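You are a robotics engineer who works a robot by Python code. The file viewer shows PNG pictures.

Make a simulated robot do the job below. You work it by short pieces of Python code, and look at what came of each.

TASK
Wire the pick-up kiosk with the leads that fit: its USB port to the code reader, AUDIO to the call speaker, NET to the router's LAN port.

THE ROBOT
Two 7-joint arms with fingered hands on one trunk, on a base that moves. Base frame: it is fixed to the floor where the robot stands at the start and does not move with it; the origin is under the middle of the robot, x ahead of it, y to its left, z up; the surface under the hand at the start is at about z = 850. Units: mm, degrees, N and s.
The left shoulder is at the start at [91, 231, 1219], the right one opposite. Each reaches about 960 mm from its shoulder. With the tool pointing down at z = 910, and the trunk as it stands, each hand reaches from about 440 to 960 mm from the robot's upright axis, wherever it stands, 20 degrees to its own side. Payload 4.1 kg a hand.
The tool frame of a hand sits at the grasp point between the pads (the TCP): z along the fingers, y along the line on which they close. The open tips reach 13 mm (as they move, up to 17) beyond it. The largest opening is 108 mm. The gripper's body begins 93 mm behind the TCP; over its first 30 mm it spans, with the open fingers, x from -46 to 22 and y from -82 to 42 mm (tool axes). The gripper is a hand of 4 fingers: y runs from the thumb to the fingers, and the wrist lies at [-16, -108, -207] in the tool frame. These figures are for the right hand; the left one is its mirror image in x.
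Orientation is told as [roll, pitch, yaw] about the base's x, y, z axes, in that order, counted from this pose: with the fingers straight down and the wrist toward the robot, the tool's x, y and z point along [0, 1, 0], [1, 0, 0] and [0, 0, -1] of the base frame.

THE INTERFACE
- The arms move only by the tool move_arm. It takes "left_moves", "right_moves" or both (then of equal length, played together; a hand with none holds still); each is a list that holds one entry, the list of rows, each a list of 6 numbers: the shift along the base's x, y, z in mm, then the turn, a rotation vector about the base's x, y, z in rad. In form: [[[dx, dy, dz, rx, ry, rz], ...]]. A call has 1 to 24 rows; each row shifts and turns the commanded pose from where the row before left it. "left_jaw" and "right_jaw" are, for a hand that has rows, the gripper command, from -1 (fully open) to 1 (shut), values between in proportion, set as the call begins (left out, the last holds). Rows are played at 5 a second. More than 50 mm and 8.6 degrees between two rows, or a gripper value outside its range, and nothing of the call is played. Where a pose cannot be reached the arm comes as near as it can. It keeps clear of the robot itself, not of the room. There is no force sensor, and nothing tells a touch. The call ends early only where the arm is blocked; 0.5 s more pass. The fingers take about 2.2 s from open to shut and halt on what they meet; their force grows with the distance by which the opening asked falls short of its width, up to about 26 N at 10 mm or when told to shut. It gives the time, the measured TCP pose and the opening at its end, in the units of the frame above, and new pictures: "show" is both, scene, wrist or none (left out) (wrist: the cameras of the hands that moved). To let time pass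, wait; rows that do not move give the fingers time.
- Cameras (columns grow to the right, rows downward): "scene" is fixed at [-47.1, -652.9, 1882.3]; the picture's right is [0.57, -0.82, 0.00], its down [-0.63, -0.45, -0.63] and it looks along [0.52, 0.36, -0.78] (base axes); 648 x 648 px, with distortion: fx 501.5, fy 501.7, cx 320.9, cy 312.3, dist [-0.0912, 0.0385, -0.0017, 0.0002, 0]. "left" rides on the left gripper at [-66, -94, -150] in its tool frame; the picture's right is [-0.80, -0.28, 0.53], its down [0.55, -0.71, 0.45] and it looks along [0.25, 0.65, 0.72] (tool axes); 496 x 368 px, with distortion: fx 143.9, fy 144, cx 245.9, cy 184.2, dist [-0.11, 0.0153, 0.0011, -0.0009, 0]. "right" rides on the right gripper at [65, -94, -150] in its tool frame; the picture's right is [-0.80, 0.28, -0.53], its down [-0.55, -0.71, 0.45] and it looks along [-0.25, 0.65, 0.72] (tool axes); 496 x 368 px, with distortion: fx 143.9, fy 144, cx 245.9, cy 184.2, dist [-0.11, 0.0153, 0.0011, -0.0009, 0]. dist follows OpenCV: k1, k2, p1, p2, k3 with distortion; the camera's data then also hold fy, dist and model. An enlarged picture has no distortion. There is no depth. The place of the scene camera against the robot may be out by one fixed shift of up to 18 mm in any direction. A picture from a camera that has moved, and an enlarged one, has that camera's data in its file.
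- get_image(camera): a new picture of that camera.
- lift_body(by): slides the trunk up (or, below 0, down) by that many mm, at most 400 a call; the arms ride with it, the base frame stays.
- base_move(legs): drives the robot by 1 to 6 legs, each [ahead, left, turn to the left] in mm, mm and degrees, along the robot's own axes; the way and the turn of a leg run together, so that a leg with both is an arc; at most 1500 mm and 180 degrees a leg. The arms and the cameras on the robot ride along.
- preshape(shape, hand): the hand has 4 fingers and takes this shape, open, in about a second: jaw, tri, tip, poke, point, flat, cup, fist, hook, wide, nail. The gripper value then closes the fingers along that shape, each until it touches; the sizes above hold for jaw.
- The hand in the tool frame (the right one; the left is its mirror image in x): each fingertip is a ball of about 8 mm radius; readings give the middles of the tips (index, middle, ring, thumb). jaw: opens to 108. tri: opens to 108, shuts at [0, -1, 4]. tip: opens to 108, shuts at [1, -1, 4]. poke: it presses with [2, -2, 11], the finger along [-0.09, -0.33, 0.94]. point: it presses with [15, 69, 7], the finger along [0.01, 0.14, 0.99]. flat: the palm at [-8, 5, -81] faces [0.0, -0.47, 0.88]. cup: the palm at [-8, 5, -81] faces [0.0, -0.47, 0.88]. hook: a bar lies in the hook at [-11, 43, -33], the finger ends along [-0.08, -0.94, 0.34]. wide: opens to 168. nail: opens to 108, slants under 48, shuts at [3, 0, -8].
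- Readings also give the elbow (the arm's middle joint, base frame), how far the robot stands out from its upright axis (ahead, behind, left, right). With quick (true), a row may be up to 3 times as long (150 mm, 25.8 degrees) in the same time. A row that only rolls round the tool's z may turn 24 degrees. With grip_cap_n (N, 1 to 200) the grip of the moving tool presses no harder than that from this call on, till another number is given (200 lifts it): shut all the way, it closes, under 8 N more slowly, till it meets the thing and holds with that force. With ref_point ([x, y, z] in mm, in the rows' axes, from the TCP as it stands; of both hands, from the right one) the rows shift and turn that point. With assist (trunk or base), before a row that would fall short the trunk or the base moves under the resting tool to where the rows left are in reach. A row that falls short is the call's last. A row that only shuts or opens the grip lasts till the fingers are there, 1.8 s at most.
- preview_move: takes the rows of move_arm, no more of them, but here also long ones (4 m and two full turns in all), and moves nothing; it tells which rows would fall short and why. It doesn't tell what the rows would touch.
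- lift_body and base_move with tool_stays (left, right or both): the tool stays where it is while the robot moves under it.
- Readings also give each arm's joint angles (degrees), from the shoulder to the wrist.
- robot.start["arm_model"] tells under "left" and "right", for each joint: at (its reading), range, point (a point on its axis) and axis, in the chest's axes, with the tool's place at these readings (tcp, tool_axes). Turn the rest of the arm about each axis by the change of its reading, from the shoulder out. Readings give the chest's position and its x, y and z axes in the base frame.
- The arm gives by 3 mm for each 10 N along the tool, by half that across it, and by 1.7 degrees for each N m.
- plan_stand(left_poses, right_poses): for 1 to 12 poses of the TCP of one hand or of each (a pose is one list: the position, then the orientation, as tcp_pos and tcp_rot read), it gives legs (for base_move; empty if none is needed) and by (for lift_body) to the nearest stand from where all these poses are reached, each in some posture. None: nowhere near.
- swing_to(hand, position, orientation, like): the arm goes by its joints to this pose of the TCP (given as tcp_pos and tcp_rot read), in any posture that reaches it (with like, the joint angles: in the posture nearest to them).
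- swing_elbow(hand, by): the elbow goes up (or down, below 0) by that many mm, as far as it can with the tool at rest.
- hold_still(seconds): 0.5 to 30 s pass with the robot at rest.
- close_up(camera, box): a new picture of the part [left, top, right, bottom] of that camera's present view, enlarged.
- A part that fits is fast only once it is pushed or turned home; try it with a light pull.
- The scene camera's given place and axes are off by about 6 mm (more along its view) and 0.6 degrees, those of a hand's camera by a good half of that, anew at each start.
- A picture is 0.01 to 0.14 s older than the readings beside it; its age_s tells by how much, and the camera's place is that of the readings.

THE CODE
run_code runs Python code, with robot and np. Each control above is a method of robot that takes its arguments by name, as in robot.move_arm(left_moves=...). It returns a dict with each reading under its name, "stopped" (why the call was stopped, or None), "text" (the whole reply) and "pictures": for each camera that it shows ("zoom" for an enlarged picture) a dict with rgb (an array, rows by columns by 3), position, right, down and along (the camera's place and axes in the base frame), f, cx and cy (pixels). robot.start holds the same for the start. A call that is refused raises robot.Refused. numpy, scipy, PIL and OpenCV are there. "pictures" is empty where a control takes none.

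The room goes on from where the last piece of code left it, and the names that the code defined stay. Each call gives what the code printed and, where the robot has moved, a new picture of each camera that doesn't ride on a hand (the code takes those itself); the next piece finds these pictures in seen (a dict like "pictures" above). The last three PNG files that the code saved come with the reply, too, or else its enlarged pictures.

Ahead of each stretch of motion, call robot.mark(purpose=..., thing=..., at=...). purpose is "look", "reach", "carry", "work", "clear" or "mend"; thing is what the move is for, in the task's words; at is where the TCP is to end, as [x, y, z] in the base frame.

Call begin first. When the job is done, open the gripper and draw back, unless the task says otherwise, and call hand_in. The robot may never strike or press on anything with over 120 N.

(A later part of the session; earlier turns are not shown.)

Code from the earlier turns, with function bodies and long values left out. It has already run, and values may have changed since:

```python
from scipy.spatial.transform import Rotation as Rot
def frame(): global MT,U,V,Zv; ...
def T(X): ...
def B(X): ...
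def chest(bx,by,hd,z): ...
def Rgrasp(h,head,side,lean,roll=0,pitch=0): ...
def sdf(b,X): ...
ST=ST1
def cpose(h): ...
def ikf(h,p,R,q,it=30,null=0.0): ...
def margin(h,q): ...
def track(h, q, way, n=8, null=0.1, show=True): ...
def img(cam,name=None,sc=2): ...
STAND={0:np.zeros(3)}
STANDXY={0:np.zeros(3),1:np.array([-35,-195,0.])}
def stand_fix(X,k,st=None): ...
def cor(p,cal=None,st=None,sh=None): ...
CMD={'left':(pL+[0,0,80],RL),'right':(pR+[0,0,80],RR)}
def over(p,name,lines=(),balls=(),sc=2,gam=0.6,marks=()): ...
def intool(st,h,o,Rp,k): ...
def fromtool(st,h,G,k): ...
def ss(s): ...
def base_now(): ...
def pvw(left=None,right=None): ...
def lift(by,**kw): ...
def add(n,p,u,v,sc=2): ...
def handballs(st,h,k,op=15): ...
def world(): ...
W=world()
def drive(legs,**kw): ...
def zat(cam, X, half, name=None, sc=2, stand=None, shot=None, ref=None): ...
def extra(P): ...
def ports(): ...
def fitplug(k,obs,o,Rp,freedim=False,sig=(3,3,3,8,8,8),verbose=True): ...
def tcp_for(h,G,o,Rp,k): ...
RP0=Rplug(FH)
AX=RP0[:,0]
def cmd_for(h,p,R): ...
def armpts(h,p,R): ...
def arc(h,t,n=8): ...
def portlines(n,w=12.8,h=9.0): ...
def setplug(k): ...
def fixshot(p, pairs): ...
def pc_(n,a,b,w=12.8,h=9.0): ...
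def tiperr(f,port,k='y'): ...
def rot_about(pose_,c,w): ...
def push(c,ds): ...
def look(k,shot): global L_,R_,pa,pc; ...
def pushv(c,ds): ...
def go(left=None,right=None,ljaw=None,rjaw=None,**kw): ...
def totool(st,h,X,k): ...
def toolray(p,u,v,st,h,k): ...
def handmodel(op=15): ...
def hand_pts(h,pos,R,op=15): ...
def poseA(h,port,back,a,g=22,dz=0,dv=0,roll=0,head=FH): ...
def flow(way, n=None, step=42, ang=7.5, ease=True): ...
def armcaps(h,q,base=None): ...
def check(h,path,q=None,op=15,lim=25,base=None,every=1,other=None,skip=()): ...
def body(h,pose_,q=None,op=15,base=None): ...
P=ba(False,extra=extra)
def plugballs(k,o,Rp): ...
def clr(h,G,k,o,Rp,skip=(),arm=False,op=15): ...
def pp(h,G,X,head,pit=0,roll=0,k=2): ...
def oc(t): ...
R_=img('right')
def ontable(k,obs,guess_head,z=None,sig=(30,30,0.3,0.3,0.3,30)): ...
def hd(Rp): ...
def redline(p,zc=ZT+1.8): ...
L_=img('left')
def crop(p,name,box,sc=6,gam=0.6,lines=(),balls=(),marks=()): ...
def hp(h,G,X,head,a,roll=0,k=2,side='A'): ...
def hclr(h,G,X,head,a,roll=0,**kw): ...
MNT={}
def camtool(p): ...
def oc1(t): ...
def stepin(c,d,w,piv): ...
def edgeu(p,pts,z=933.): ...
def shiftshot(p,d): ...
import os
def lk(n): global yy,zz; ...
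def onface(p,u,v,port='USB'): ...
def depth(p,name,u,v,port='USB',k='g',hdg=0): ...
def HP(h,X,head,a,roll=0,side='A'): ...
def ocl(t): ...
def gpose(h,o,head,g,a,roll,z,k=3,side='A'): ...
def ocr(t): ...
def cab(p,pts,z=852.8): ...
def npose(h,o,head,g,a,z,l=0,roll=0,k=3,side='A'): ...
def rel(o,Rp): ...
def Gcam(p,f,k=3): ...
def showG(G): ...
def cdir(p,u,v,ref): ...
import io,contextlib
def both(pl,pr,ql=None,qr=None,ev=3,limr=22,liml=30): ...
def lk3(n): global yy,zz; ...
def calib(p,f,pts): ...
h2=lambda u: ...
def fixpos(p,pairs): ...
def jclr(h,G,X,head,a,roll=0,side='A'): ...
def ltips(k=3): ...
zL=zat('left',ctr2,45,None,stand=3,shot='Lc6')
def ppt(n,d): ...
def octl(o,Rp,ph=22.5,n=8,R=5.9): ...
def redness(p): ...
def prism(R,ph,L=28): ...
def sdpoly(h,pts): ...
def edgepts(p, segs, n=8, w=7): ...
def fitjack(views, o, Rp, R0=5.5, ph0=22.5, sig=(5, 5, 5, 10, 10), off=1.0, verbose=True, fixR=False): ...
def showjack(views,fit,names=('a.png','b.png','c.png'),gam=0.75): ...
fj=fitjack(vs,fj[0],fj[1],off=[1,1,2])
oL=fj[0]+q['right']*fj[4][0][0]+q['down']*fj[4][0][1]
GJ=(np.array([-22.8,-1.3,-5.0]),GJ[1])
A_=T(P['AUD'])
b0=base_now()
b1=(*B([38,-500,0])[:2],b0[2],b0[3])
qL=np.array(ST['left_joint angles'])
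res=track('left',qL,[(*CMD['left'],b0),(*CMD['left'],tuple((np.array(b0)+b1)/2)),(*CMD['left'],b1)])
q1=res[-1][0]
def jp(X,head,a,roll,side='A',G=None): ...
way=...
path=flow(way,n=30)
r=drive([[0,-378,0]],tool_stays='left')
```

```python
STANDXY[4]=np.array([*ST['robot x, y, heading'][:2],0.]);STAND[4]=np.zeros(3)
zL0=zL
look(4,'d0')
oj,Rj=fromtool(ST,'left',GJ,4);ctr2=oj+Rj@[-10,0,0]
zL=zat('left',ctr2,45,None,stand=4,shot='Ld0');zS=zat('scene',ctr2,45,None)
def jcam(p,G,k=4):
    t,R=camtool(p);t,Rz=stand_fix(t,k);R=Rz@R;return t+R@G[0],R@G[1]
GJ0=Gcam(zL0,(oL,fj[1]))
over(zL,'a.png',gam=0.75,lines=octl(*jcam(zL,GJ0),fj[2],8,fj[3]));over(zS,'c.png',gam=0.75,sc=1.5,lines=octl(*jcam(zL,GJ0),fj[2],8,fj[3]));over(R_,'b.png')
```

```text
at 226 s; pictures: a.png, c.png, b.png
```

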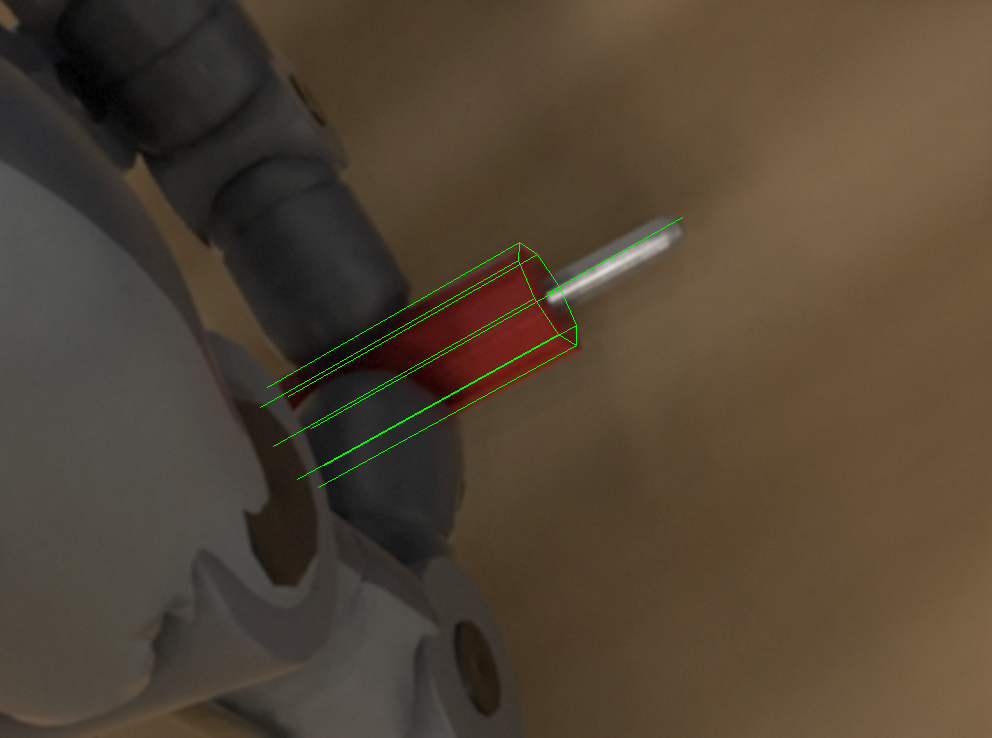

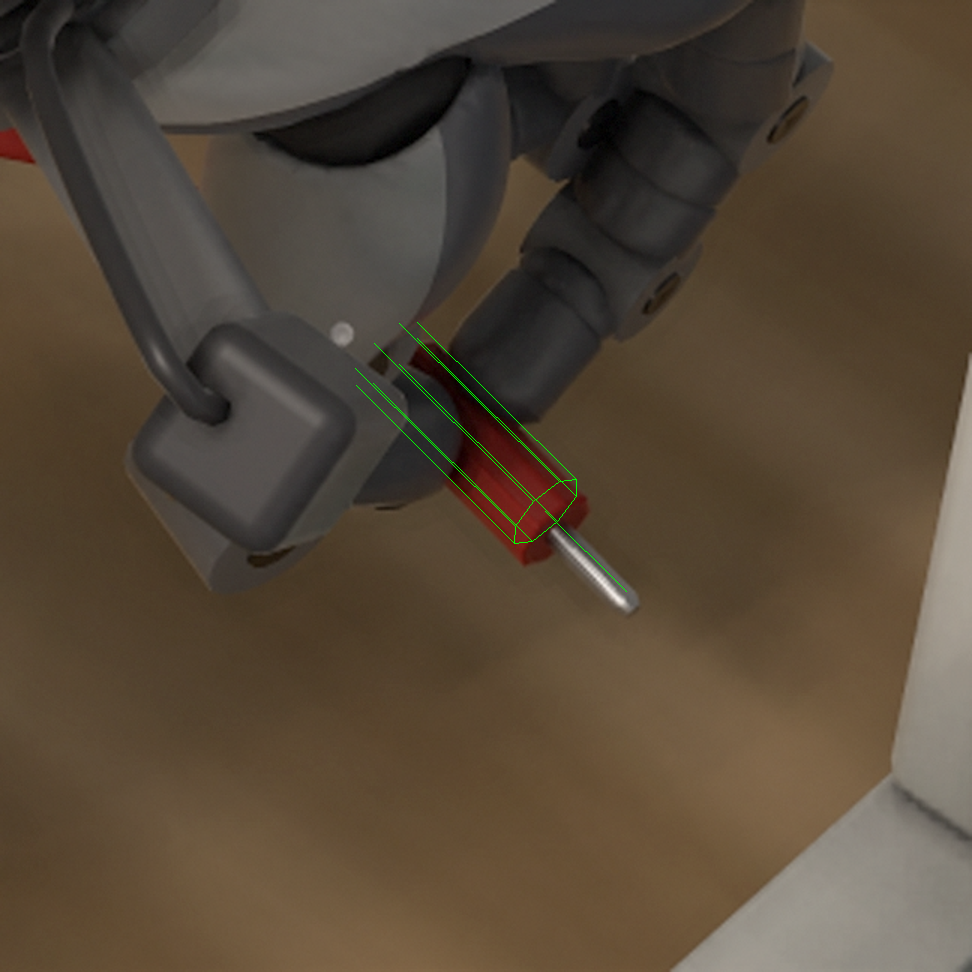

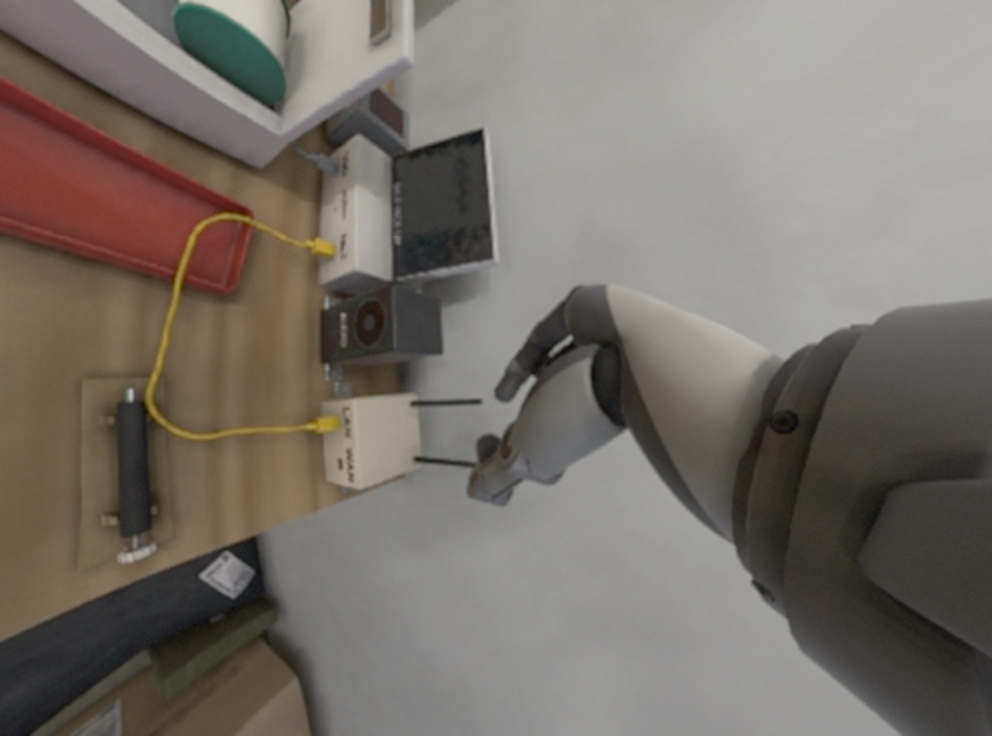

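```python
def campos(h,pose_): return pose_[0]+pose_[1]@MNT[h][0]
def occl(C,X,bodies):
    # least clearance of the sight line C->X against sphere sets (table frame)
    C=T(C);X=T(X);d=X-C;out=[]
    for N,Xs,rr in bodies:
        t=np.clip((Xs-C)@d/(d@d),0,1);dist=np.linalg.norm(C+t[:,None]*d-Xs,axis=1)-rr;dist[t<0.08]=99;j=dist.argmin();out.append((N[j],round(float(dist[j]),1)))
    return out
def inview(h,pose_,X):
    C=campos(h,pose_);A=pose_[1]@MNT[h][1];c=(X-C)@A;return np.degrees(np.arctan2(c[:2],c[2])).round()
preA=jp(A_+[-18,0,0],0,3,9.5)
bl_=body('left',preA,q=np.array([88.,0,-125,58,101,-89,161]))
for X,hh,a in (((665,-690,945),138,35),((650,-680,945),130,35),((640,-670,940),120,35),((640,-670,935),120,45),((650,-680,935),130,45)):
    pr=HP('right',X,hh,a);C=campos('right',pr)
    print(X,hh,a,'cam',T(C).round(),'view',inview('right',pr,P['AUD']),occl(C,P['AUD'],[bl_]),occl(C,P['AUD']-AX*18,[bl_]))
    check('right',[pr],lim=30,other=bl_,op=27)
```

```text
(665, -690, 945) 138 35 cam [ 499. -667. 1031.] view [ -6. -37.] [('thP', -4.8)] [('thP', -7.8)]
0 [ 665. -690.  945.] q [  64.   59. -105.  115.   -1.  -53.   60.] e 0.0 ['other palm/fore=-1']
(650, -680, 945) 130 35 cam [ 488. -634. 1031.] view [ -9. -38.] [('thP', -9.9)] [('thP', -4.8)]
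0 [ 650. -680.  945.] q [  65.   56. -106.  118.    2.  -65.   65.] e 0.0 ['other palm/fore=-13']
(640, -670, 940) 120 35 cam [ 489. -596. 1026.] view [-12. -42.] [('thP', -7.5)] [('thP', -1.4)]
0 [ 640. -670.  940.] q [  66.   51. -106.  118.    7.  -77.   71.] e 0.0 ['other palm/fore=-19']
(640, -670, 935) 120 45 cam [ 483. -585.  995.] view [ -6. -45.] [('thP', -7.0)] [('th', -1.2)]
0 [ 640. -670.  935.] q [  65.   46. -108.  116.    3.  -86.   69.] e 0.0 ['other palm/fore=-19']
(650, -680, 935) 130 45 cam [ 480. -624.  995.] view [ -2. -41.] [('thP', -8.9)] [('th', -4.6)]
0 [ 650. -680.  935.] q [  63.   51. -107.  116.   -5.  -75.   63.] e 0.0 ['other palm/fore=-8']
at 226 s; pictures: none, as the robot has not moved
```

```python
def scorepose(h,pr,other,targets,op=27):
    N,X,rr=body(h,pr,op=op);dW=min((sdf(b,X)-rr).min() for b in W.values())
    do=(np.linalg.norm(X[:,None]-other[1][None],axis=2)-rr[:,None]-other[2][None]).min()
    C=campos(h,pr);oc=min(min(o[1] for o in occl(C,t,[other,(N,X,rr)])) for t in targets)
    # boxes in the way
    for t in targets[:1]:
        S=T(C)+np.linspace(0.02,0.9,40)[:,None]*(T(t)-T(C));oc=min(oc,min(sdf(b,S).min() for k,b in W.items()))
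    return dW,do,oc,C
import itertools,time
out=[];t0=time.time()
tg=[P['AUD']-AX*0.5,P['AUD']-AX*12]
for u,v,z,hh,a in itertools.product((620,650,680),(-700,-740,-780),(930,960),(130,145,160,175),(25,40)):
    pr=HP('right',(u,v,z),hh,a);C=campos('right',pr);iv=inview('right',pr,P['AUD'])
    if abs(iv[1])>47 or abs(iv[0])>55: continue
    if min(o[1] for t in tg for o in occl(C,t,[bl_]))<1: continue
    dW,do,oc,C=scorepose('right',pr,bl_,tg)
    if dW>15 and do>20: out.append(((u,v,z,hh,a),round(dW),round(do),round(oc,1),T(C).round(),iv,round(np.linalg.norm(C-P['AUD']))))
print(time.time()-t0,len(out))
for o in sorted(out,key=lambda o:-o[3])[:30]: print(o)
```

```text
0.22055721282958984 27
((680, -780, 930, 175, 25), 30, 105, 5.9, array([ 550., -863., 1038.]), array([  9., -23.]), 483)
((680, -780, 930, 175, 40), 29, 103, 5.2, array([ 526., -861., 1003.]), array([  8., -24.]), 481)
((680, -780, 960, 175, 25), 40, 98, 5.1, array([ 550., -863., 1068.]), array([  6., -22.]), 493)
((680, -740, 930, 175, 25), 22, 68, 4.3, array([ 550., -823., 1038.]), array([  8., -21.]), 448)
((680, -780, 960, 175, 40), 40, 95, 4.3, array([ 526., -861., 1033.]), array([  4., -24.]), 488)
((650, -780, 930, 175, 25), 44, 101, 3.8, array([ 520., -863., 1038.]), array([ 11., -21.]), 494)
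((680, -740, 930, 175, 40), 23, 67, 3.7, array([ 526., -821., 1003.]), array([  7., -22.]), 446)
((650, -780, 930, 175, 40), 44, 102, 3.2, array([ 496., -861., 1003.]), array([  9., -21.]), 494)
((680, -740, 960, 175, 25), 40, 59, 3.2, array([ 550., -823., 1068.]), array([  5., -20.]), 459)
((680, -780, 930, 160, 25), 25, 98, 3.1, array([ 533., -827., 1038.]), array([  3., -32.]), 458)
((650, -780, 960, 175, 25), 66, 95, 3.0, array([ 520., -863., 1068.]), array([  7., -19.]), 504)
((680, -740, 960, 175, 40), 40, 57, 2.6, array([ 526., -821., 1033.]), array([  3., -21.]), 454)
((650, -780, 960, 175, 40), 65, 95, 2.4, array([ 496., -861., 1033.]), array([  5., -21.]), 501)
((680, -700, 930, 175, 25), 23, 33, 2.4, array([ 550., -783., 1038.]), array([  7., -18.]), 414)
((680, -780, 930, 160, 40), 24, 94, 2.4, array([ 510., -818., 1003.]), array([  5., -34.]), 451)
((680, -780, 960, 160, 25), 36, 90, 2.1, array([ 533., -827., 1068.]), array([ -0., -31.]), 468)
((620, -780, 930, 175, 25), 64, 102, 2.0, array([ 490., -863., 1038.]), array([ 12., -18.]), 508)
((650, -740, 930, 175, 25), 35, 64, 2.0, array([ 520., -823., 1038.]), array([ 10., -18.]), 460)
((680, -700, 930, 175, 40), 24, 32, 1.8, array([ 526., -781., 1003.]), array([  6., -19.]), 412)
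((650, -740, 930, 175, 40), 35, 64, 1.6, array([ 496., -821., 1003.]), array([  8., -19.]), 460)
((620, -780, 930, 175, 40), 64, 104, 1.4, array([ 466., -861., 1003.]), array([  9., -18.]), 508)
((680, -780, 960, 160, 40), 36, 85, 1.3, array([ 510., -818., 1033.]), array([  1., -34.]), 459)
((680, -740, 930, 160, 25), 22, 61, 1.2, array([ 533., -787., 1038.]), array([  3., -30.]), 424)
((680, -700, 960, 175, 25), 31, 21, 1.1, array([ 550., -783., 1068.]), array([  4., -17.]), 426)
((620, -780, 960, 175, 25), 83, 96, 1.0, array([ 490., -863., 1068.]), array([  9., -17.]), 517)
((650, -740, 960, 175, 25), 60, 55, 1.0, array([ 520., -823., 1068.]), array([  6., -17.]), 471)
((650, -780, 930, 160, 25), 42, 95, 1.0, array([ 503., -827., 1038.]), array([  5., -30.]), 471)
at 226 s; pictures: none, as the robot has not moved
```

```python
ycab=np.array([[686,-499.5,889],[660,-495,886],[630,-484,882],[600,-476,878],[570,-490,872],[555,-530,872],[548,-580,878],[542,-640,865],[545,-690,870],[575,-722,870],[630,-724,880],[683,-722,889]],float)
yc=np.concatenate([np.linspace(a,b,8) for a,b in zip(ycab[:-1],ycab[1:])])
ycb=(['ycab']*len(yc),yc,np.full(len(yc),4.))
over(R_,'b.png',lines=[(B(a),B(b)) for a,b in zip(ycab[:-1],ycab[1:])]);S_=img('scene');crop(S_,'c.png',(800,600,1200,1100),sc=5,gam=0.9,lines=[(B(a),B(b)) for a,b in zip(ycab[:-1],ycab[1:])]);os.remove('_t.png')
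def reachq(h,pr,q0=None,base=None):
    cp,Rc=(np.array(ST['chest position']),np.array(ST['chest axes']).T) if base is None else chest(*base)
    q,e=ikf(h,Rc.T@(pr[0]-cp),Rc.T@pr[1],np.array(ST[h+'_joint angles']) if q0 is None else q0,it=40,null=0.1);return q,e,margin(h,q)
out=[];t0=time.time()
for u,v,z,hh,a,ro in itertools.product((620,650,680),(-660,-690,-720,-750),(915,935,955),(135,150,165,180),(40,55,70),(-15,0,15)):
    pr=HP('right',(u,v,z),hh,a,ro);C=campos('right',pr);iv=inview('right',pr,P['AUD'])
    if abs(iv[1])>47 or abs(iv[0])>55: continue
    if min(o[1] for t in tg for o in occl(C,t,[bl_,ycb]))<2: continue
    N,X,rr=hand_pts('right',*pr,27)
    if min((sdf(b,X)-rr).min() for b in W.values())<18 or (np.linalg.norm(X[:,None]-yc[None],axis=2)-rr[:,None]).min()<20: continue
    q,e,m=reachq('right',pr)
    if e>1 or m<6: continue
    dW,do,oc,C=scorepose('right',pr,bl_,tg)
    if dW>15 and do>20: out.append(((u,v,z,hh,a,ro),round(dW),round(do),round(oc,1),T(C).round(),iv,round(np.linalg.norm(C-P['AUD'])),round(m)))
print(time.time()-t0,len(out))
for o in sorted(out,key=lambda o:o[6])[:25]: print(o)
```

```text
2.5471065044403076 94
((680, -660, 915, 180, 70, 15), 31, 43, -0.4, array([ 517., -753.,  930.]), array([ 13., -12.]), 380, 47)
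((680, -660, 935, 180, 70, 0), 31, 21, np.float64(0.0), array([ 517., -754.,  925.]), array([  1., -17.]), 380, 50)
((680, -660, 915, 180, 55, -15), 24, 29, np.float64(-0.7), array([ 520., -759.,  922.]), array([ -3., -14.]), 382, 57)
((680, -660, 915, 180, 40, -15), 25, 27, 3.2, array([ 534., -770.,  961.]), array([ -1., -12.]), 389, 56)
((680, -690, 955, 180, 70, -15), 27, 36, np.float64(-0.9), array([ 517., -778.,  921.]), array([-10., -21.]), 400, 53)
((680, -690, 935, 180, 70, 0), 30, 38, np.float64(-0.2), array([ 517., -784.,  925.]), array([  3., -19.]), 405, 51)
((680, -690, 935, 180, 70, 15), 32, 38, 3.1, array([ 517., -783.,  950.]), array([ 12., -16.]), 407, 45)
((680, -690, 955, 180, 70, 0), 38, 25, np.float64(3.1), array([ 517., -784.,  945.]), array([ -0., -20.]), 407, 48)
((680, -690, 935, 180, 55, 0), 29, 26, 2.6, array([ 520., -784.,  968.]), array([  4., -17.]), 409, 49)
((680, -690, 935, 180, 55, -15), 24, 40, np.float64(2.5), array([ 520., -789.,  942.]), array([ -6., -17.]), 410, 55)
((680, -690, 955, 180, 70, 15), 39, 22, 2.3, array([ 517., -783.,  970.]), array([  9., -17.]), 411, 42)
((680, -690, 935, 180, 40, 0), 29, 23, 2.3, array([ 534., -784., 1008.]), array([  6., -16.]), 412, 45)
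((680, -690, 955, 180, 55, -15), 36, 32, 3.1, array([ 520., -789.,  962.]), array([ -9., -17.]), 413, 53)
((680, -690, 935, 180, 40, -15), 24, 39, 3.9, array([ 534., -800.,  981.]), array([ -4., -13.]), 419, 54)
((680, -750, 955, 165, 70, -15), 30, 72, np.float64(-0.1), array([ 500., -793.,  921.]), array([ -8., -35.]), 421, 49)
((680, -690, 955, 180, 40, -15), 36, 31, 3.4, array([ 534., -800., 1001.]), array([ -6., -13.]), 424, 51)
((680, -720, 955, 180, 70, -15), 27, 63, np.float64(-0.9), array([ 517., -808.,  921.]), array([-10., -23.]), 426, 54)
((680, -750, 935, 165, 70, 0), 25, 70, np.float64(0.1), array([ 498., -799.,  925.]), array([  8., -32.]), 427, 47)
((680, -750, 935, 165, 70, 15), 24, 64, 2.4, array([ 498., -798.,  950.]), array([ 20., -28.]), 429, 41)
((680, -750, 955, 165, 70, 0), 33, 60, np.float64(2.0), array([ 498., -799.,  945.]), array([  5., -33.]), 429, 44)
((680, -720, 935, 180, 55, 15), 26, 41, 2.7, array([ 520., -802.,  991.]), array([ 15., -18.]), 430, 41)
((680, -720, 935, 180, 70, 0), 30, 61, np.float64(-1.0), array([ 517., -814.,  925.]), array([  4., -21.]), 431, 52)
((680, -750, 935, 165, 55, 0), 25, 67, 2.1, array([ 501., -799.,  968.]), array([  6., -31.]), 432, 44)
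((680, -720, 935, 180, 70, 15), 26, 57, np.float64(2.6), array([ 517., -813.,  950.]), array([ 13., -17.]), 433, 47)
((680, -720, 955, 180, 70, 0), 38, 51, np.float64(1.9), array([ 517., -814.,  945.]), array([  1., -22.]), 433, 49)
at 226 s; pictures: b.png, c.png
```

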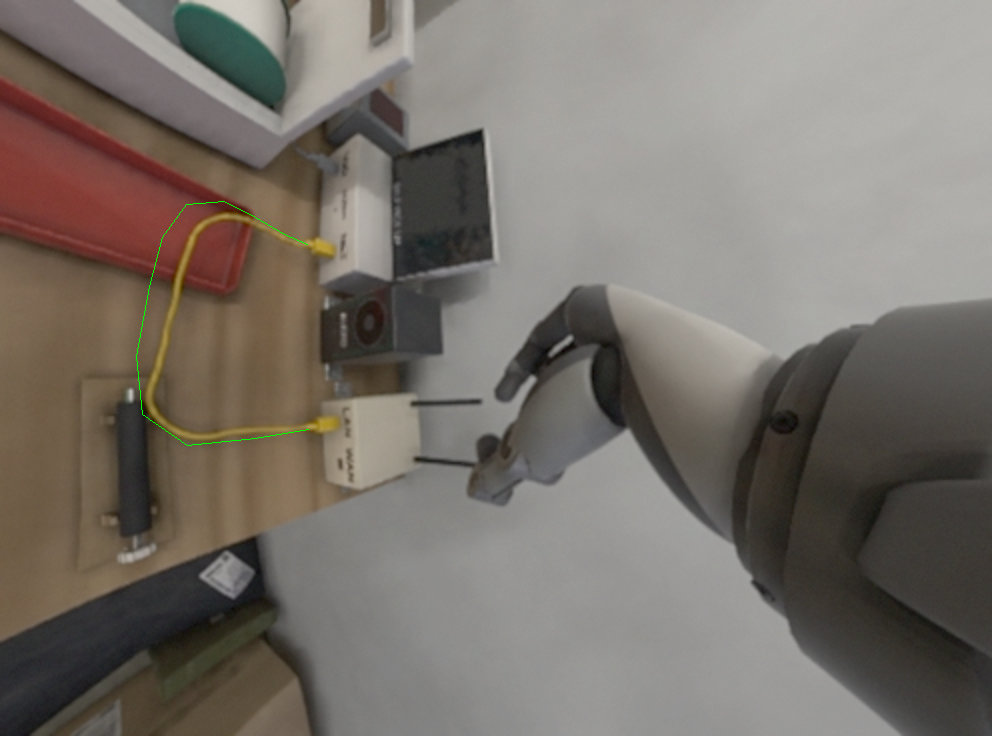

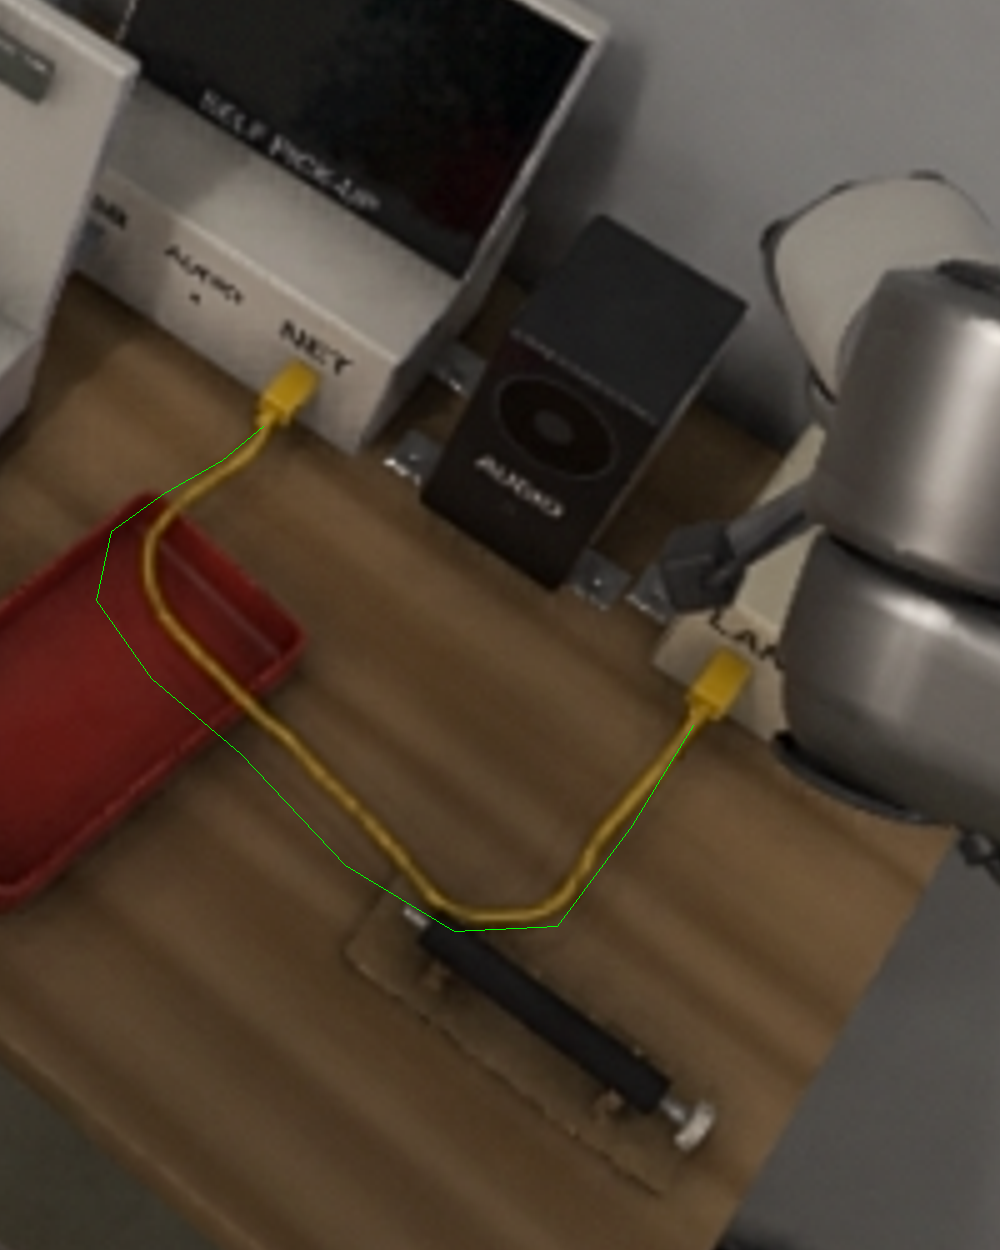

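```python
print([j['range'] for j in robot.start['arm_model']['left']['joints']] if 'joints' in robot.start['arm_model']['left'] else robot.start['arm_model']['left'].keys())
obsR=HP('right',(678,-700,952),180,40,-12)
wayL=[CMD['left'],HP('left',(688,-128,972),-55,6),HP('left',(726,-145,1002),-3,9),HP('left',(742,-250,1007),0,9),HP('left',(738,-380,1007),0,8,3),HP('left',(724,-450,1002),0,6,5)]
pl=flow(wayL,n=24)
pr=flow([CMD['right'],HP('right',(672,-712,1040),162,37,-6),obsR],n=24)
ql,qr=both(pl,pr,ev=2,limr=30,liml=22)
pvw(left=pl,right=pr)
```

```text
dict_keys(['at', 'range', 'point', 'axis', 'slides', 'tcp', 'tool_axes'])
0 0 [ 671. -701. 1136.] q [ 88.  73. -104. 130.  27. -52.  50.] e 0.0 [] | 0 [ 657. -142. 908.] q [ 68.  68. -111. 108.  15. -42. 100.] e 0.0 [] | 
2 0 [ 672. -704. 1126.] q [ 83.  74. -100. 130.  24. -50.  46.] e 0.0 [] | 0 [ 665. -136. 929.] q [ 64.  68. -101. 110.  23. -53.  98.] e 0.0 [] | 
4 0 [ 672. -707. 1114.] q [ 78. 75. -98. 129. 21. -46. 43.] e 0.0 [] | 0 [ 675. -131. 951.] q [ 63. 67. -95. 111. 30. -64. 101.] e 0.0 [] | 
5 0 [ 672. -708. 1107.] q [ 76. 76. -97. 129. 19. -44. 42.] e 0.0 [] | 0 [ 681. -130. 961.] q [ 63. 66. -92. 111. 33. -70. 103.] e 0.0 ['lid:cam=19'] | 
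6 0 [ 672. -709. 1100.] q [ 73. 76. -96. 128. 17. -42. 41.] e 0.0 [] | 0 [ 686. -128. 969.] q [ 64. 64. -90. 110. 36. -75. 106.] e 0.0 ['lid:cam=12'] | 
7 0 [ 672. -710. 1092.] q [ 71. 76. -95. 127. 15. -39. 40.] e 0.0 [] | 0 [ 691. -128. 976.] q [ 65. 62. -89. 108. 40. -80. 110.] e 0.0 ['lid:cam=18'] | 
8 0 [ 672. -711. 1084.] q [ 69. 76. -94. 126. 13. -36. 39.] e 0.0 [] | 0 [ 697. -128. 981.] q [ 67. 60. -89. 105. 44. -85. 114.] e 0.0 [] | 
10 0 [ 672. -712. 1066.] q [ 64. 76. -91. 123.  9. -31. 37.] e 0.0 [] | 0 [ 710. -130. 990.] q [ 74. 56. -94. 99. 56. -89. 124.] e 0.0 [] | 
12 0 [ 672. -712. 1048.] q [ 59. 76. -89. 120.  4. -25. 35.] e 0.0 [] | 0 [ 721. -137. 998.] q [ 81.  50. -101.  91.  70. -91. 134.] e 0.0 [] | 
14 0 [ 672. -712. 1029.] q [ 54. 75. -86. 117.  0. -18. 34.] e 0.0 [] | 0 [ 728. -152. 1003.] q [ 86.  44. -107.  83.  83. -91. 140.] e 0.0 [] | 
16 0 [ 673. -710. 1009.] q [ 49. 73. -82. 112. -3. -11. 33.] e 0.0 [] | 0 [ 740. -238. 1007.] q [ 92.  33. -111.  75.  92. -91. 144.] e 0.0 [] | 
18 0 [ 675. -707. 991.] q [ 45. 71. -78. 108. -6. -5. 31.] e 0.0 [] | 0 [ 744. -311. 1007.] q [ 95.  22. -115.  68.  99. -91. 146.] e 0.0 [] | 
20 0 [ 676. -704. 973.] q [ 41. 69. -76. 104. -7.  1. 28.] e 0.0 [] | 0 [ 738. -375. 1007.] q [ 97.  12. -118.  61. 105. -92. 147.] e 0.0 [] | 
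22 0 [ 677. -701. 958.] q [ 39. 67. -74. 101. -8.  5. 26.] e 0.0 [] | 0 [ 729. -428. 1004.] q [ 98.  4. -120.  54. 108. -94. 148.] e 0.0 [] | 
23 0 [ 678. -700. 952.] q [ 39. 66. -73. 99. -8.  7. 25.] e 0.0 [] | 0 [ 724. -450. 1002.] q [ 98.  1. -120.  52. 110. -95. 149.] e 0.0 [] | 
left_moves max step 47.9 7.4
right_moves max step 9.7 2.3
every row is in reach
at 226 s; pictures: scene
```

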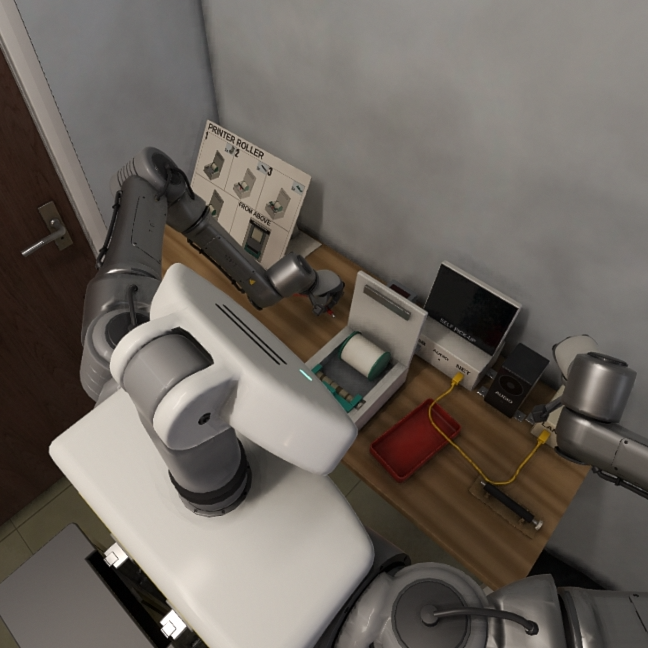

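```python
print(robot.start['arm_model']['left']['range'])
wayL=[CMD['left'],HP('left',(668,-126,975),-74,6),HP('left',(698,-122,1003),-42,8),HP('left',(728,-150,1007),-3,9),HP('left',(742,-235,1007),0,9)]
pl=flow(wayL,n=22)
pr=flow([CMD['right'],HP('right',(672,-712,1040),162,37,-6),(obsR[0]+[0,0,12],obsR[1])],n=22)
buf=io.StringIO()
with contextlib.redirect_stdout(buf): both(pl,pr,ev=100,limr=25,liml=22)
print(buf.getvalue())
if '=' not in buf.getvalue():
    robot.mark(purpose='carry',thing='audio lead: jack for the kiosk AUDIO port (right hand comes to watch the port)',at=[float(x) for x in preA[0]])
    r=go(left=pl,right=pr)
    look(4,'d1');over(L_,'a.png');over(R_,'b.png')
```

```text
[[-66.0, 170.0], [-23.0, 147.0], [-147.0, 147.0], [2.0, 144.0], [-164.0, 164.0], [-115.0, 115.0], [-172.0, 172.0]]
0 0 [ 671. -701. 1135.] q [ 88.  73. -104. 130.  27. -52.  50.] e 0.0 [] | 0 [ 655. -141. 913.] q [ 68.  69. -111. 109.  15. -42.  99.] e 0.0 [] | 
21 0 [ 678. -700. 964.] q [ 40. 67. -74. 100. -8.  7. 26.] e 0.0 [] | 0 [ 742. -235. 1007.] q [ 92.  32. -112.  75.  93. -90. 144.] e 0.0 [] | 

 err left [-0.84  6.69  0.3 ] [0.33 0.26 0.4 ]
 err right [-1.12 -9.66  0.6 ] [-0.07  0.21 -0.36]
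t=230.9 stopped=None base=[-19.3, -483.9, -6.3] chestz=1332.6
 left: T=[ 741.16 -228.31 1007.3 ] rot=[9.3, -0.3, 83.2] w=4.2 nail q=[88.9, 35.4, -106.1, 76.9, 88.4, -94.9, 144.5] el=[ 502. -151. 1362.] tips=[-3.5, 8.8, -7.9],[-1.8, -8.9, -8.9]
 right: T=[ 676.88 -709.66  964.6 ] rot=[-39.8, -11.9, 82.4] w=27.2 nail q=[38.1, 68.1, -71.0, 99.7, -20.0, 8.6, 37.3] el=[  304. -1045.  1223.] tips=[1.0, 21.0, -7.7],[-0.8, -21.5, -9.2]
 >> ["left joints allow a turn about the tool's z of: [110.0, -40.0]", "right joints allow a turn about the tool's z of: [130.0, -240.0]"]
at 231 s; pictures: scene, a.png, b.png
```

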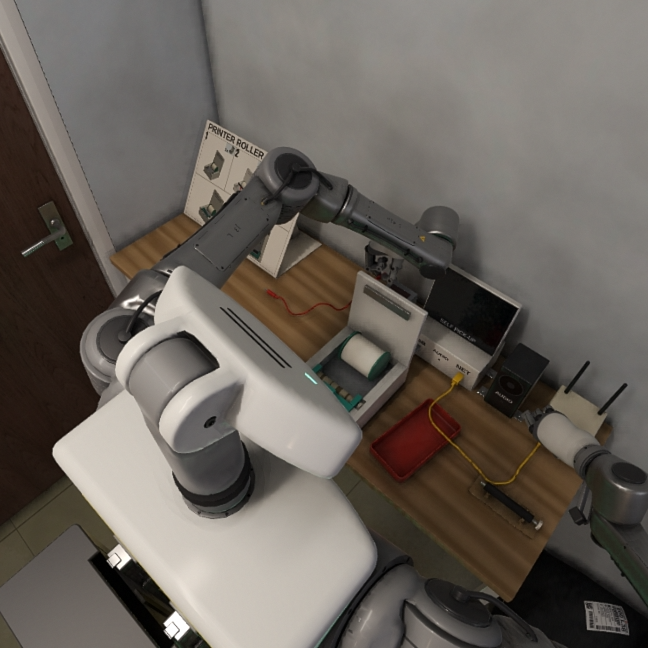

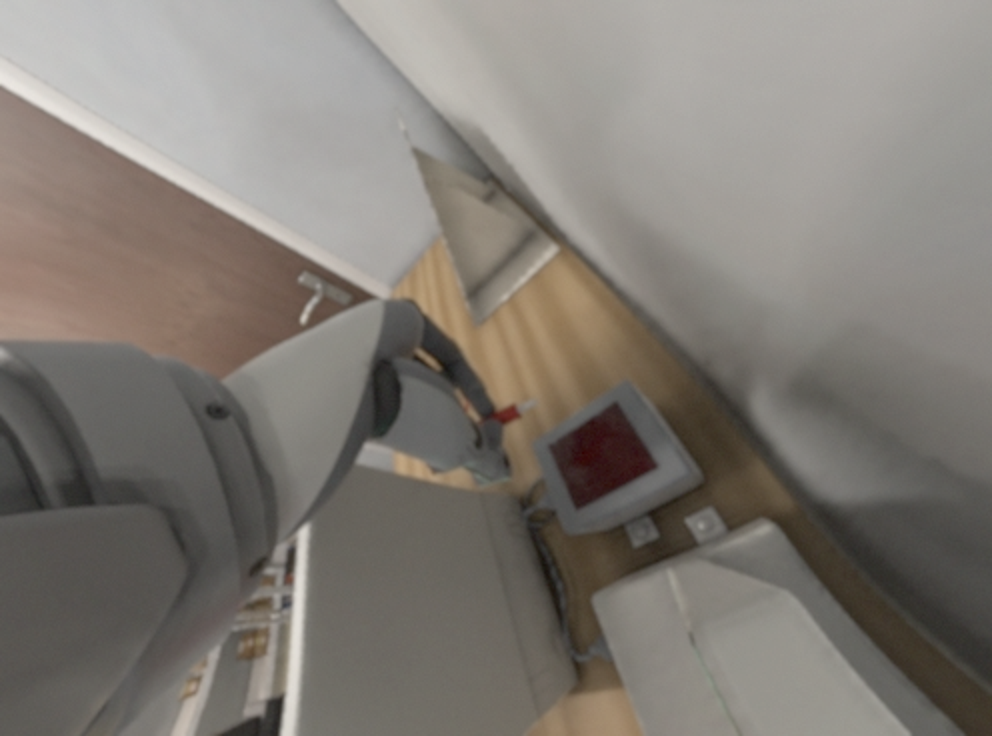

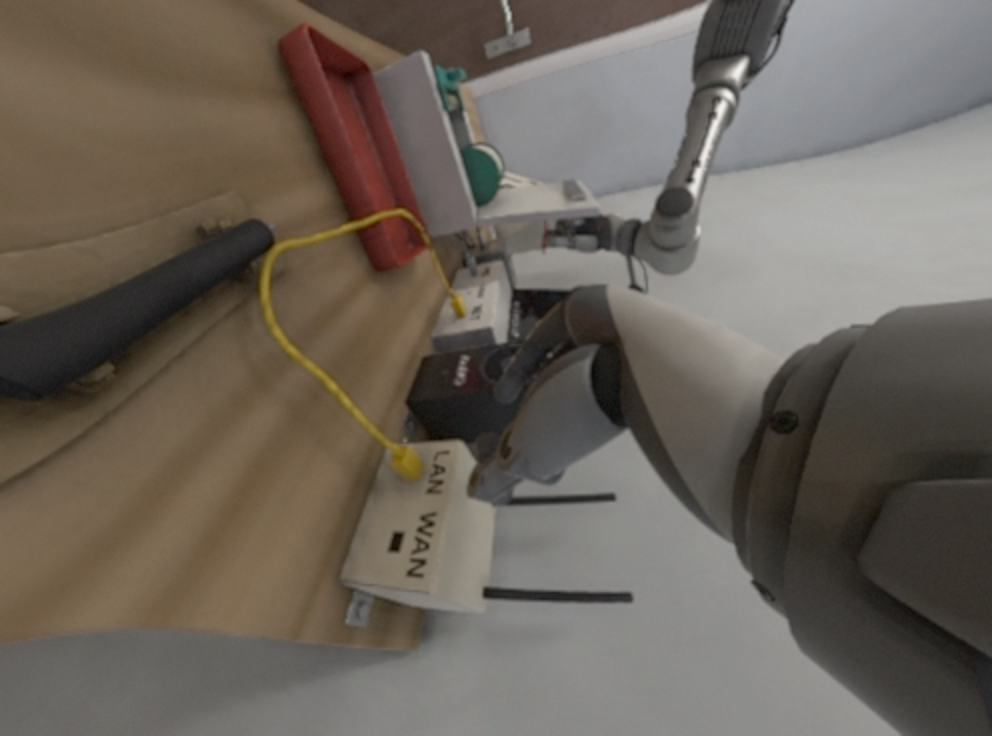

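```python
for h in CMD: CMD[h]=(cpose(h)[0],CMD[h][1])
oj,Rj=fromtool(ST,'left',GJ,4)
zJ=zat('right',oj,50,None,stand=4,shot='Rd1');zK=zat('right',P['AUD']+RP0@[0,-15,10],75,None,stand=4,shot='Rd1')
zL=zat('left',oj+Rj@[-10,0,0],45,None,stand=4,shot='Ld1')
over(zJ,'a.png',gam=0.75,lines=octl(oj,Rj,fj[2],8,fj[3]));over(zK,'b.png',gam=0.9,marks=[P['AUD'],P['USB'],P['NET']])
over(zL,'c.png',gam=0.75,lines=octl(*jcam(zL,GJ0),fj[2],8,fj[3]))
```

```text
at 231 s; pictures: a.png, b.png, c.png
```

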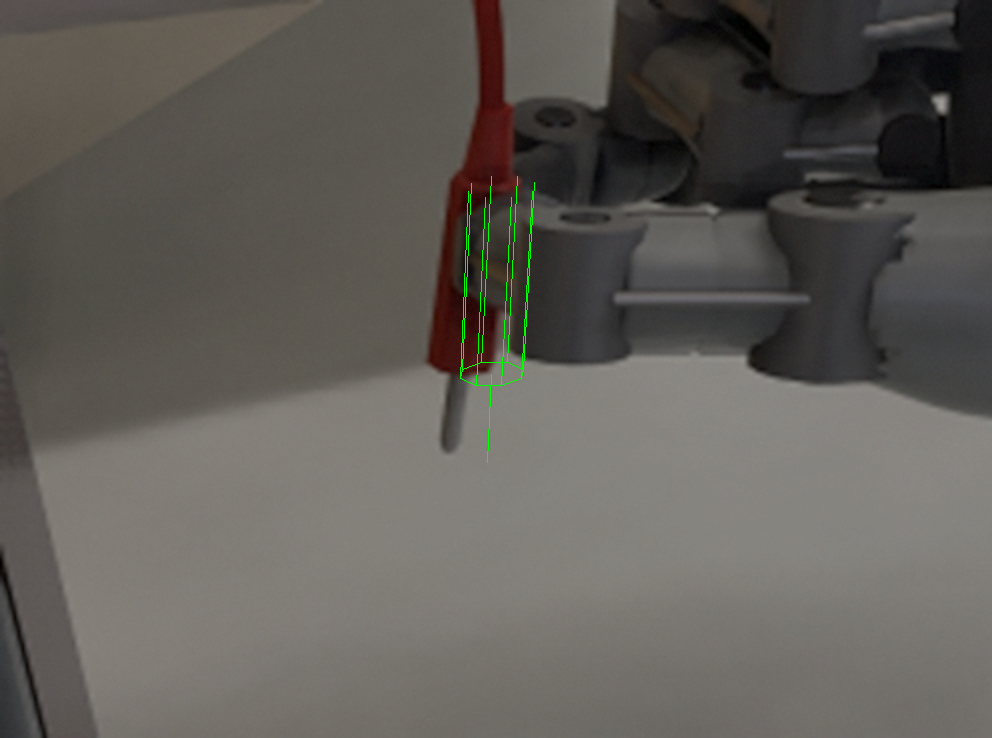

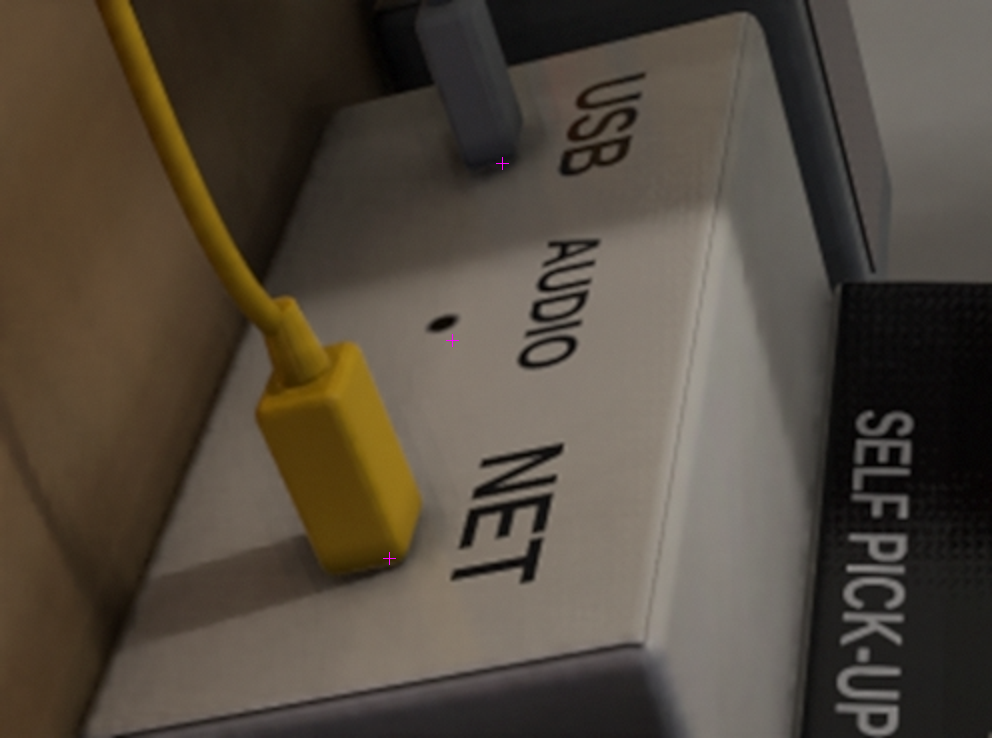

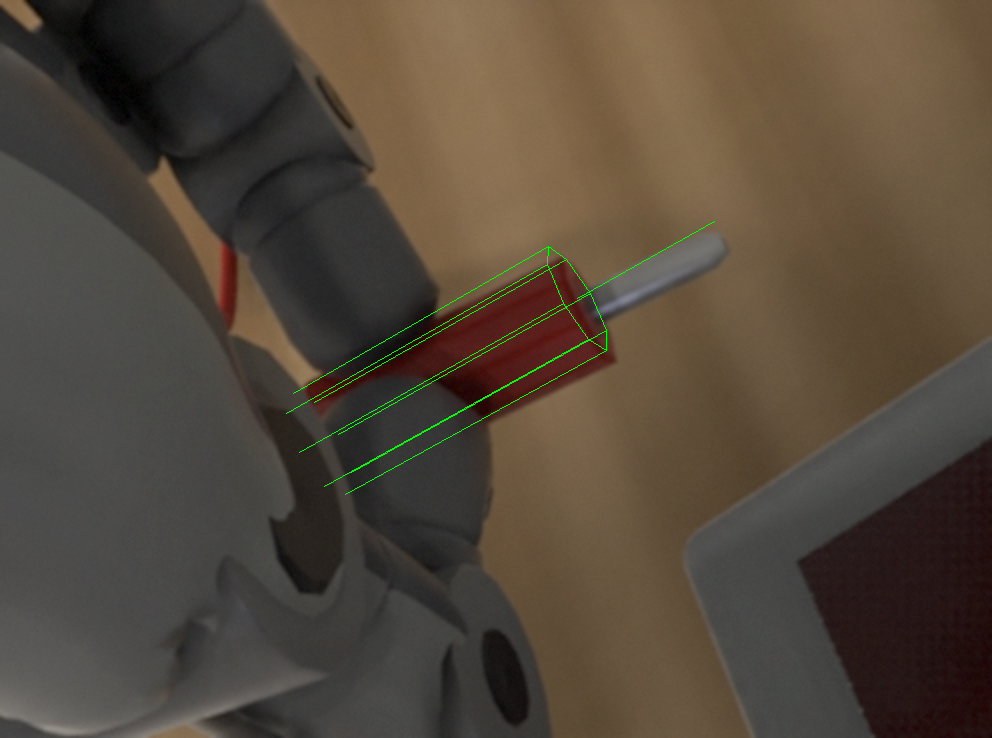

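```python
q=cor(zK);print('hole on face',T(onface(zK,442,323,'AUD')),T(P['AUD']))
vs=[(zL,edgepts(zL,[(450,310,555,259),(505,415,610,363)]),[('tc',711,249),('f0',591,305)]),
    (zJ,edgepts(zJ,[(450,190,430,355),(497,315,492,360)],w=5),[('tc',451,443),('f0',461,368)])]
f2=fitjack(vs,oj,Rj,R0=5.3,off=[0.05,4]);showjack(vs,f2)
GJ1=Gcam(zL,f2[:2],4);showG(GJ1)
print(ST['left_fingertips'])
```

```text
hole on face [ 724.27 -431.11  887.02] [ 724.21 -438.    889.84]
jack at [ 763.24 -227.15 1005.09] pitch(up) -15.5 head -2.2 ph 24.7 R 5.39 offs [-0.    0.   -1.46 -0.06] rms 0.66
G [-21.8   0.2   0. ] a0 -6.2 yaw -2.6 roll -0.1
[[-3.5, 8.8, -7.9], [8.7, -2.3, -63.5], [26.6, -3.7, -70.3], [-1.8, -8.9, -8.9]]
at 231 s; pictures: a.png, b.png
```

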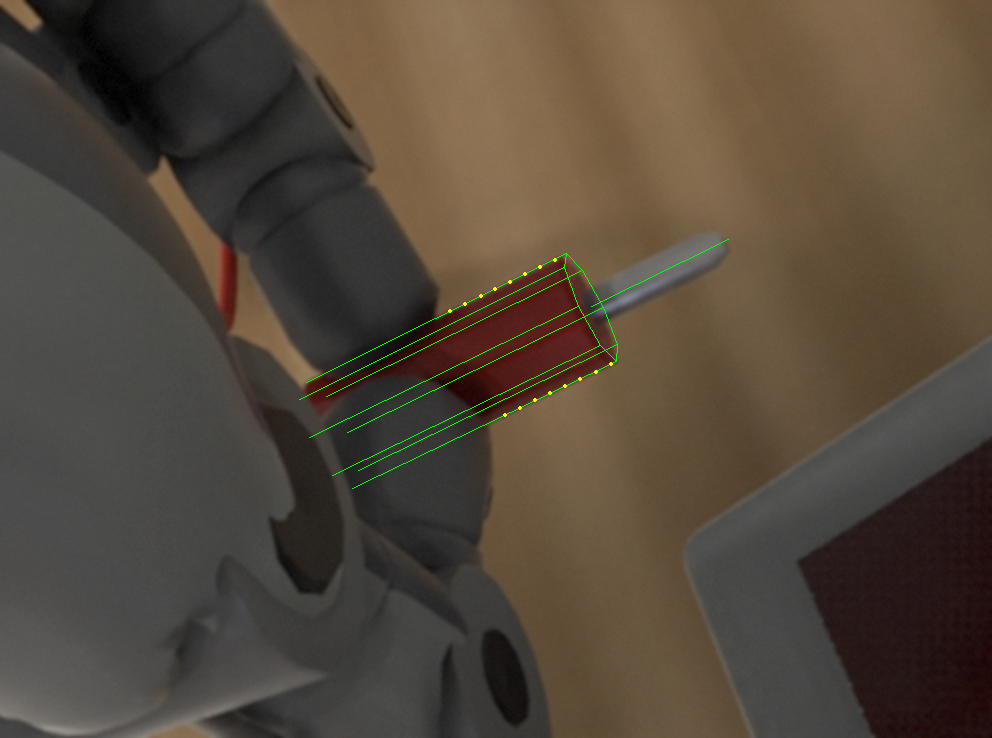

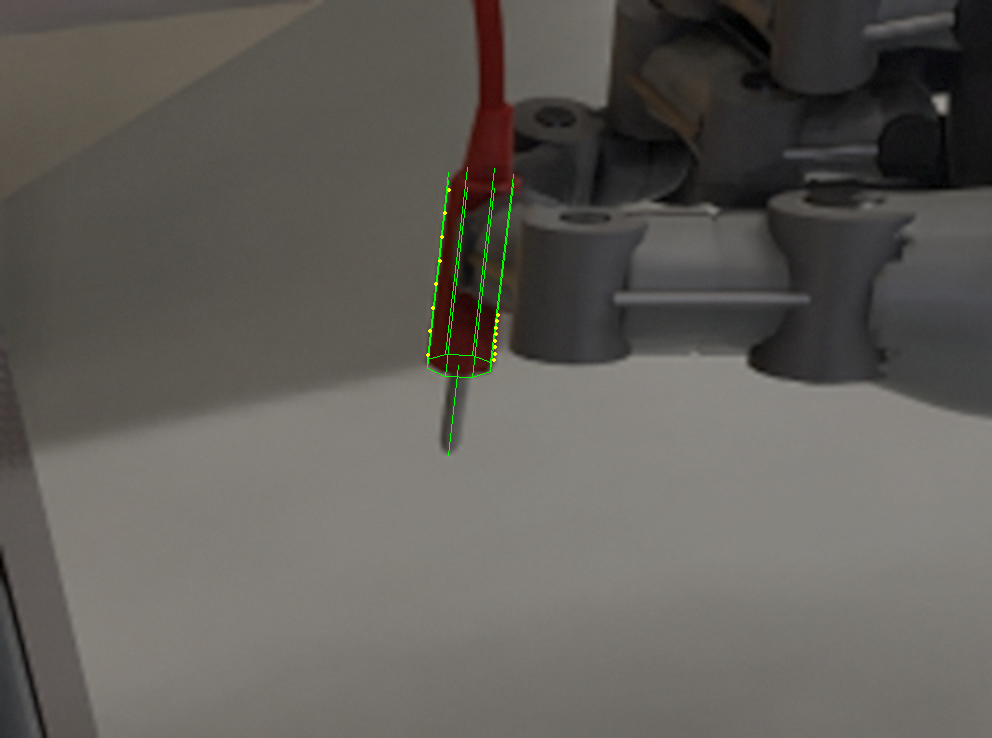

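```python
GJ=(np.array([-22.2,-0.6,-1.8]),GJ1[1])
for back in (18,15,8):
    print('back',back)
    for a in (-6,-4,-2):
        for roll in (10,12):
            d=jclr('left',GJ,A_+[-back,0,0],3,a,roll);Rp=Rgrasp('left',3,'A',-a,roll)@GJ[1];e=Rot.from_matrix(MT.T@Rp).as_euler('xyz',degrees=True)
            print('  a',a,'roll',roll,'pitch %.1f head %.1f'%(-e[1],e[2]),{k:v for k,v in d.items() if v<10})
for z in (60,40,20):
    for dv in (-8,-4):
        print(z,dv,{k:v for k,v in jclr('left',GJ,A_+[-20,dv,z],3,0,10).items() if v<12})
```

```text
back 18
  a -6 roll 10 pitch -0.7 head 0.5 {'prn:ring': 7.9, 'lid:ring': 6.6, 'lid:mid': 8.2}
  a -6 roll 12 pitch -0.8 head 0.6 {'prn:ring': 9.2, 'lid:ring': 8.4, 'spk:cam': 8.9}
  a -4 roll 10 pitch -2.6 head 0.9 {'prn:ring': 9.0, 'lid:ring': 7.1}
  a -4 roll 12 pitch -2.7 head 1.0 {'lid:ring': 9.1, 'spk:cam': 8.1}
  a -2 roll 10 pitch -4.6 head 1.2 {'lid:ring': 7.7}
  a -2 roll 12 pitch -4.7 head 1.4 {'lid:ring': 9.8, 'spk:cam': 7.3}
back 15
  a -6 roll 10 pitch -0.7 head 0.5 {'prn:ring': 9.5, 'lid:ring': 7.1}
  a -6 roll 12 pitch -0.8 head 0.6 {'lid:ring': 9.2, 'spk:cam': 8.9}
  a -4 roll 10 pitch -2.6 head 0.9 {'lid:ring': 7.6}
  a -4 roll 12 pitch -2.7 head 1.0 {'spk:cam': 8.1}
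  a -2 roll 10 pitch -4.6 head 1.2 {'lid:ring': 8.2}
  a -2 roll 12 pitch -4.7 head 1.4 {'spk:cam': 7.3}
back 8
  a -6 roll 10 pitch -0.7 head 0.5 {'lid:ring': 8.2}
  a -6 roll 12 pitch -0.8 head 0.6 {'spk:cam': 8.9}
  a -4 roll 10 pitch -2.6 head 0.9 {'lid:ring': 9.0}
  a -4 roll 12 pitch -2.7 head 1.0 {'spk:cam': 8.1}
  a -2 roll 10 pitch -4.6 head 1.2 {}
  a -2 roll 12 pitch -4.7 head 1.4 {'spk:cam': 7.3}
60 -8 {}
60 -4 {'lid:ring': 10.2, 'lid:mid': 9.3}
40 -8 {}
40 -4 {'lid:ring': 10.4, 'lid:mid': 11.2}
20 -8 {}
20 -4 {'lid:ring': 11.0}
at 231 s; pictures: none, as the robot has not moved
```

```python
def wl(k):
    c,R,h=W[k];pts=lambda s:B(c+R@(h*s));L=[]
    for ax in range(3):
        o=[i for i in range(3) if i!=ax]
        for a in (-1,1):
            for b in (-1,1):
                s0=np.zeros(3);s0[o]=a,b;s1=s0.copy();s0[ax]=-1;s1[ax]=1
                ps=[pts(s0+(s1-s0)*t) for t in np.linspace(0,1,5)];L+=list(zip(ps[:-1],ps[1:]))
    return L
STAND[4]=np.array([*B([0.5,-4,0])[:2],0])
z1=zat('left',B([735,-335,920]),60,None,stand=4,shot='Ld1');over(z1,'a.png',gam=0.8,lines=wl('kiosk')+wl('reader')+wl('usbplug')+wl('lid'))
oj,Rj=fromtool(ST,'left',GJ,4)
zS=zat('scene',B([690,-330,1080]),110,None);over(zS,'c.png',gam=0.8,sc=1.5,lines=wl('lid'))
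over(L_,'b.png',lines=wl('kiosk')+wl('reader')+wl('lid')+wl('screen'))
```

```text
at 231 s; pictures: a.png, c.png, b.png
```

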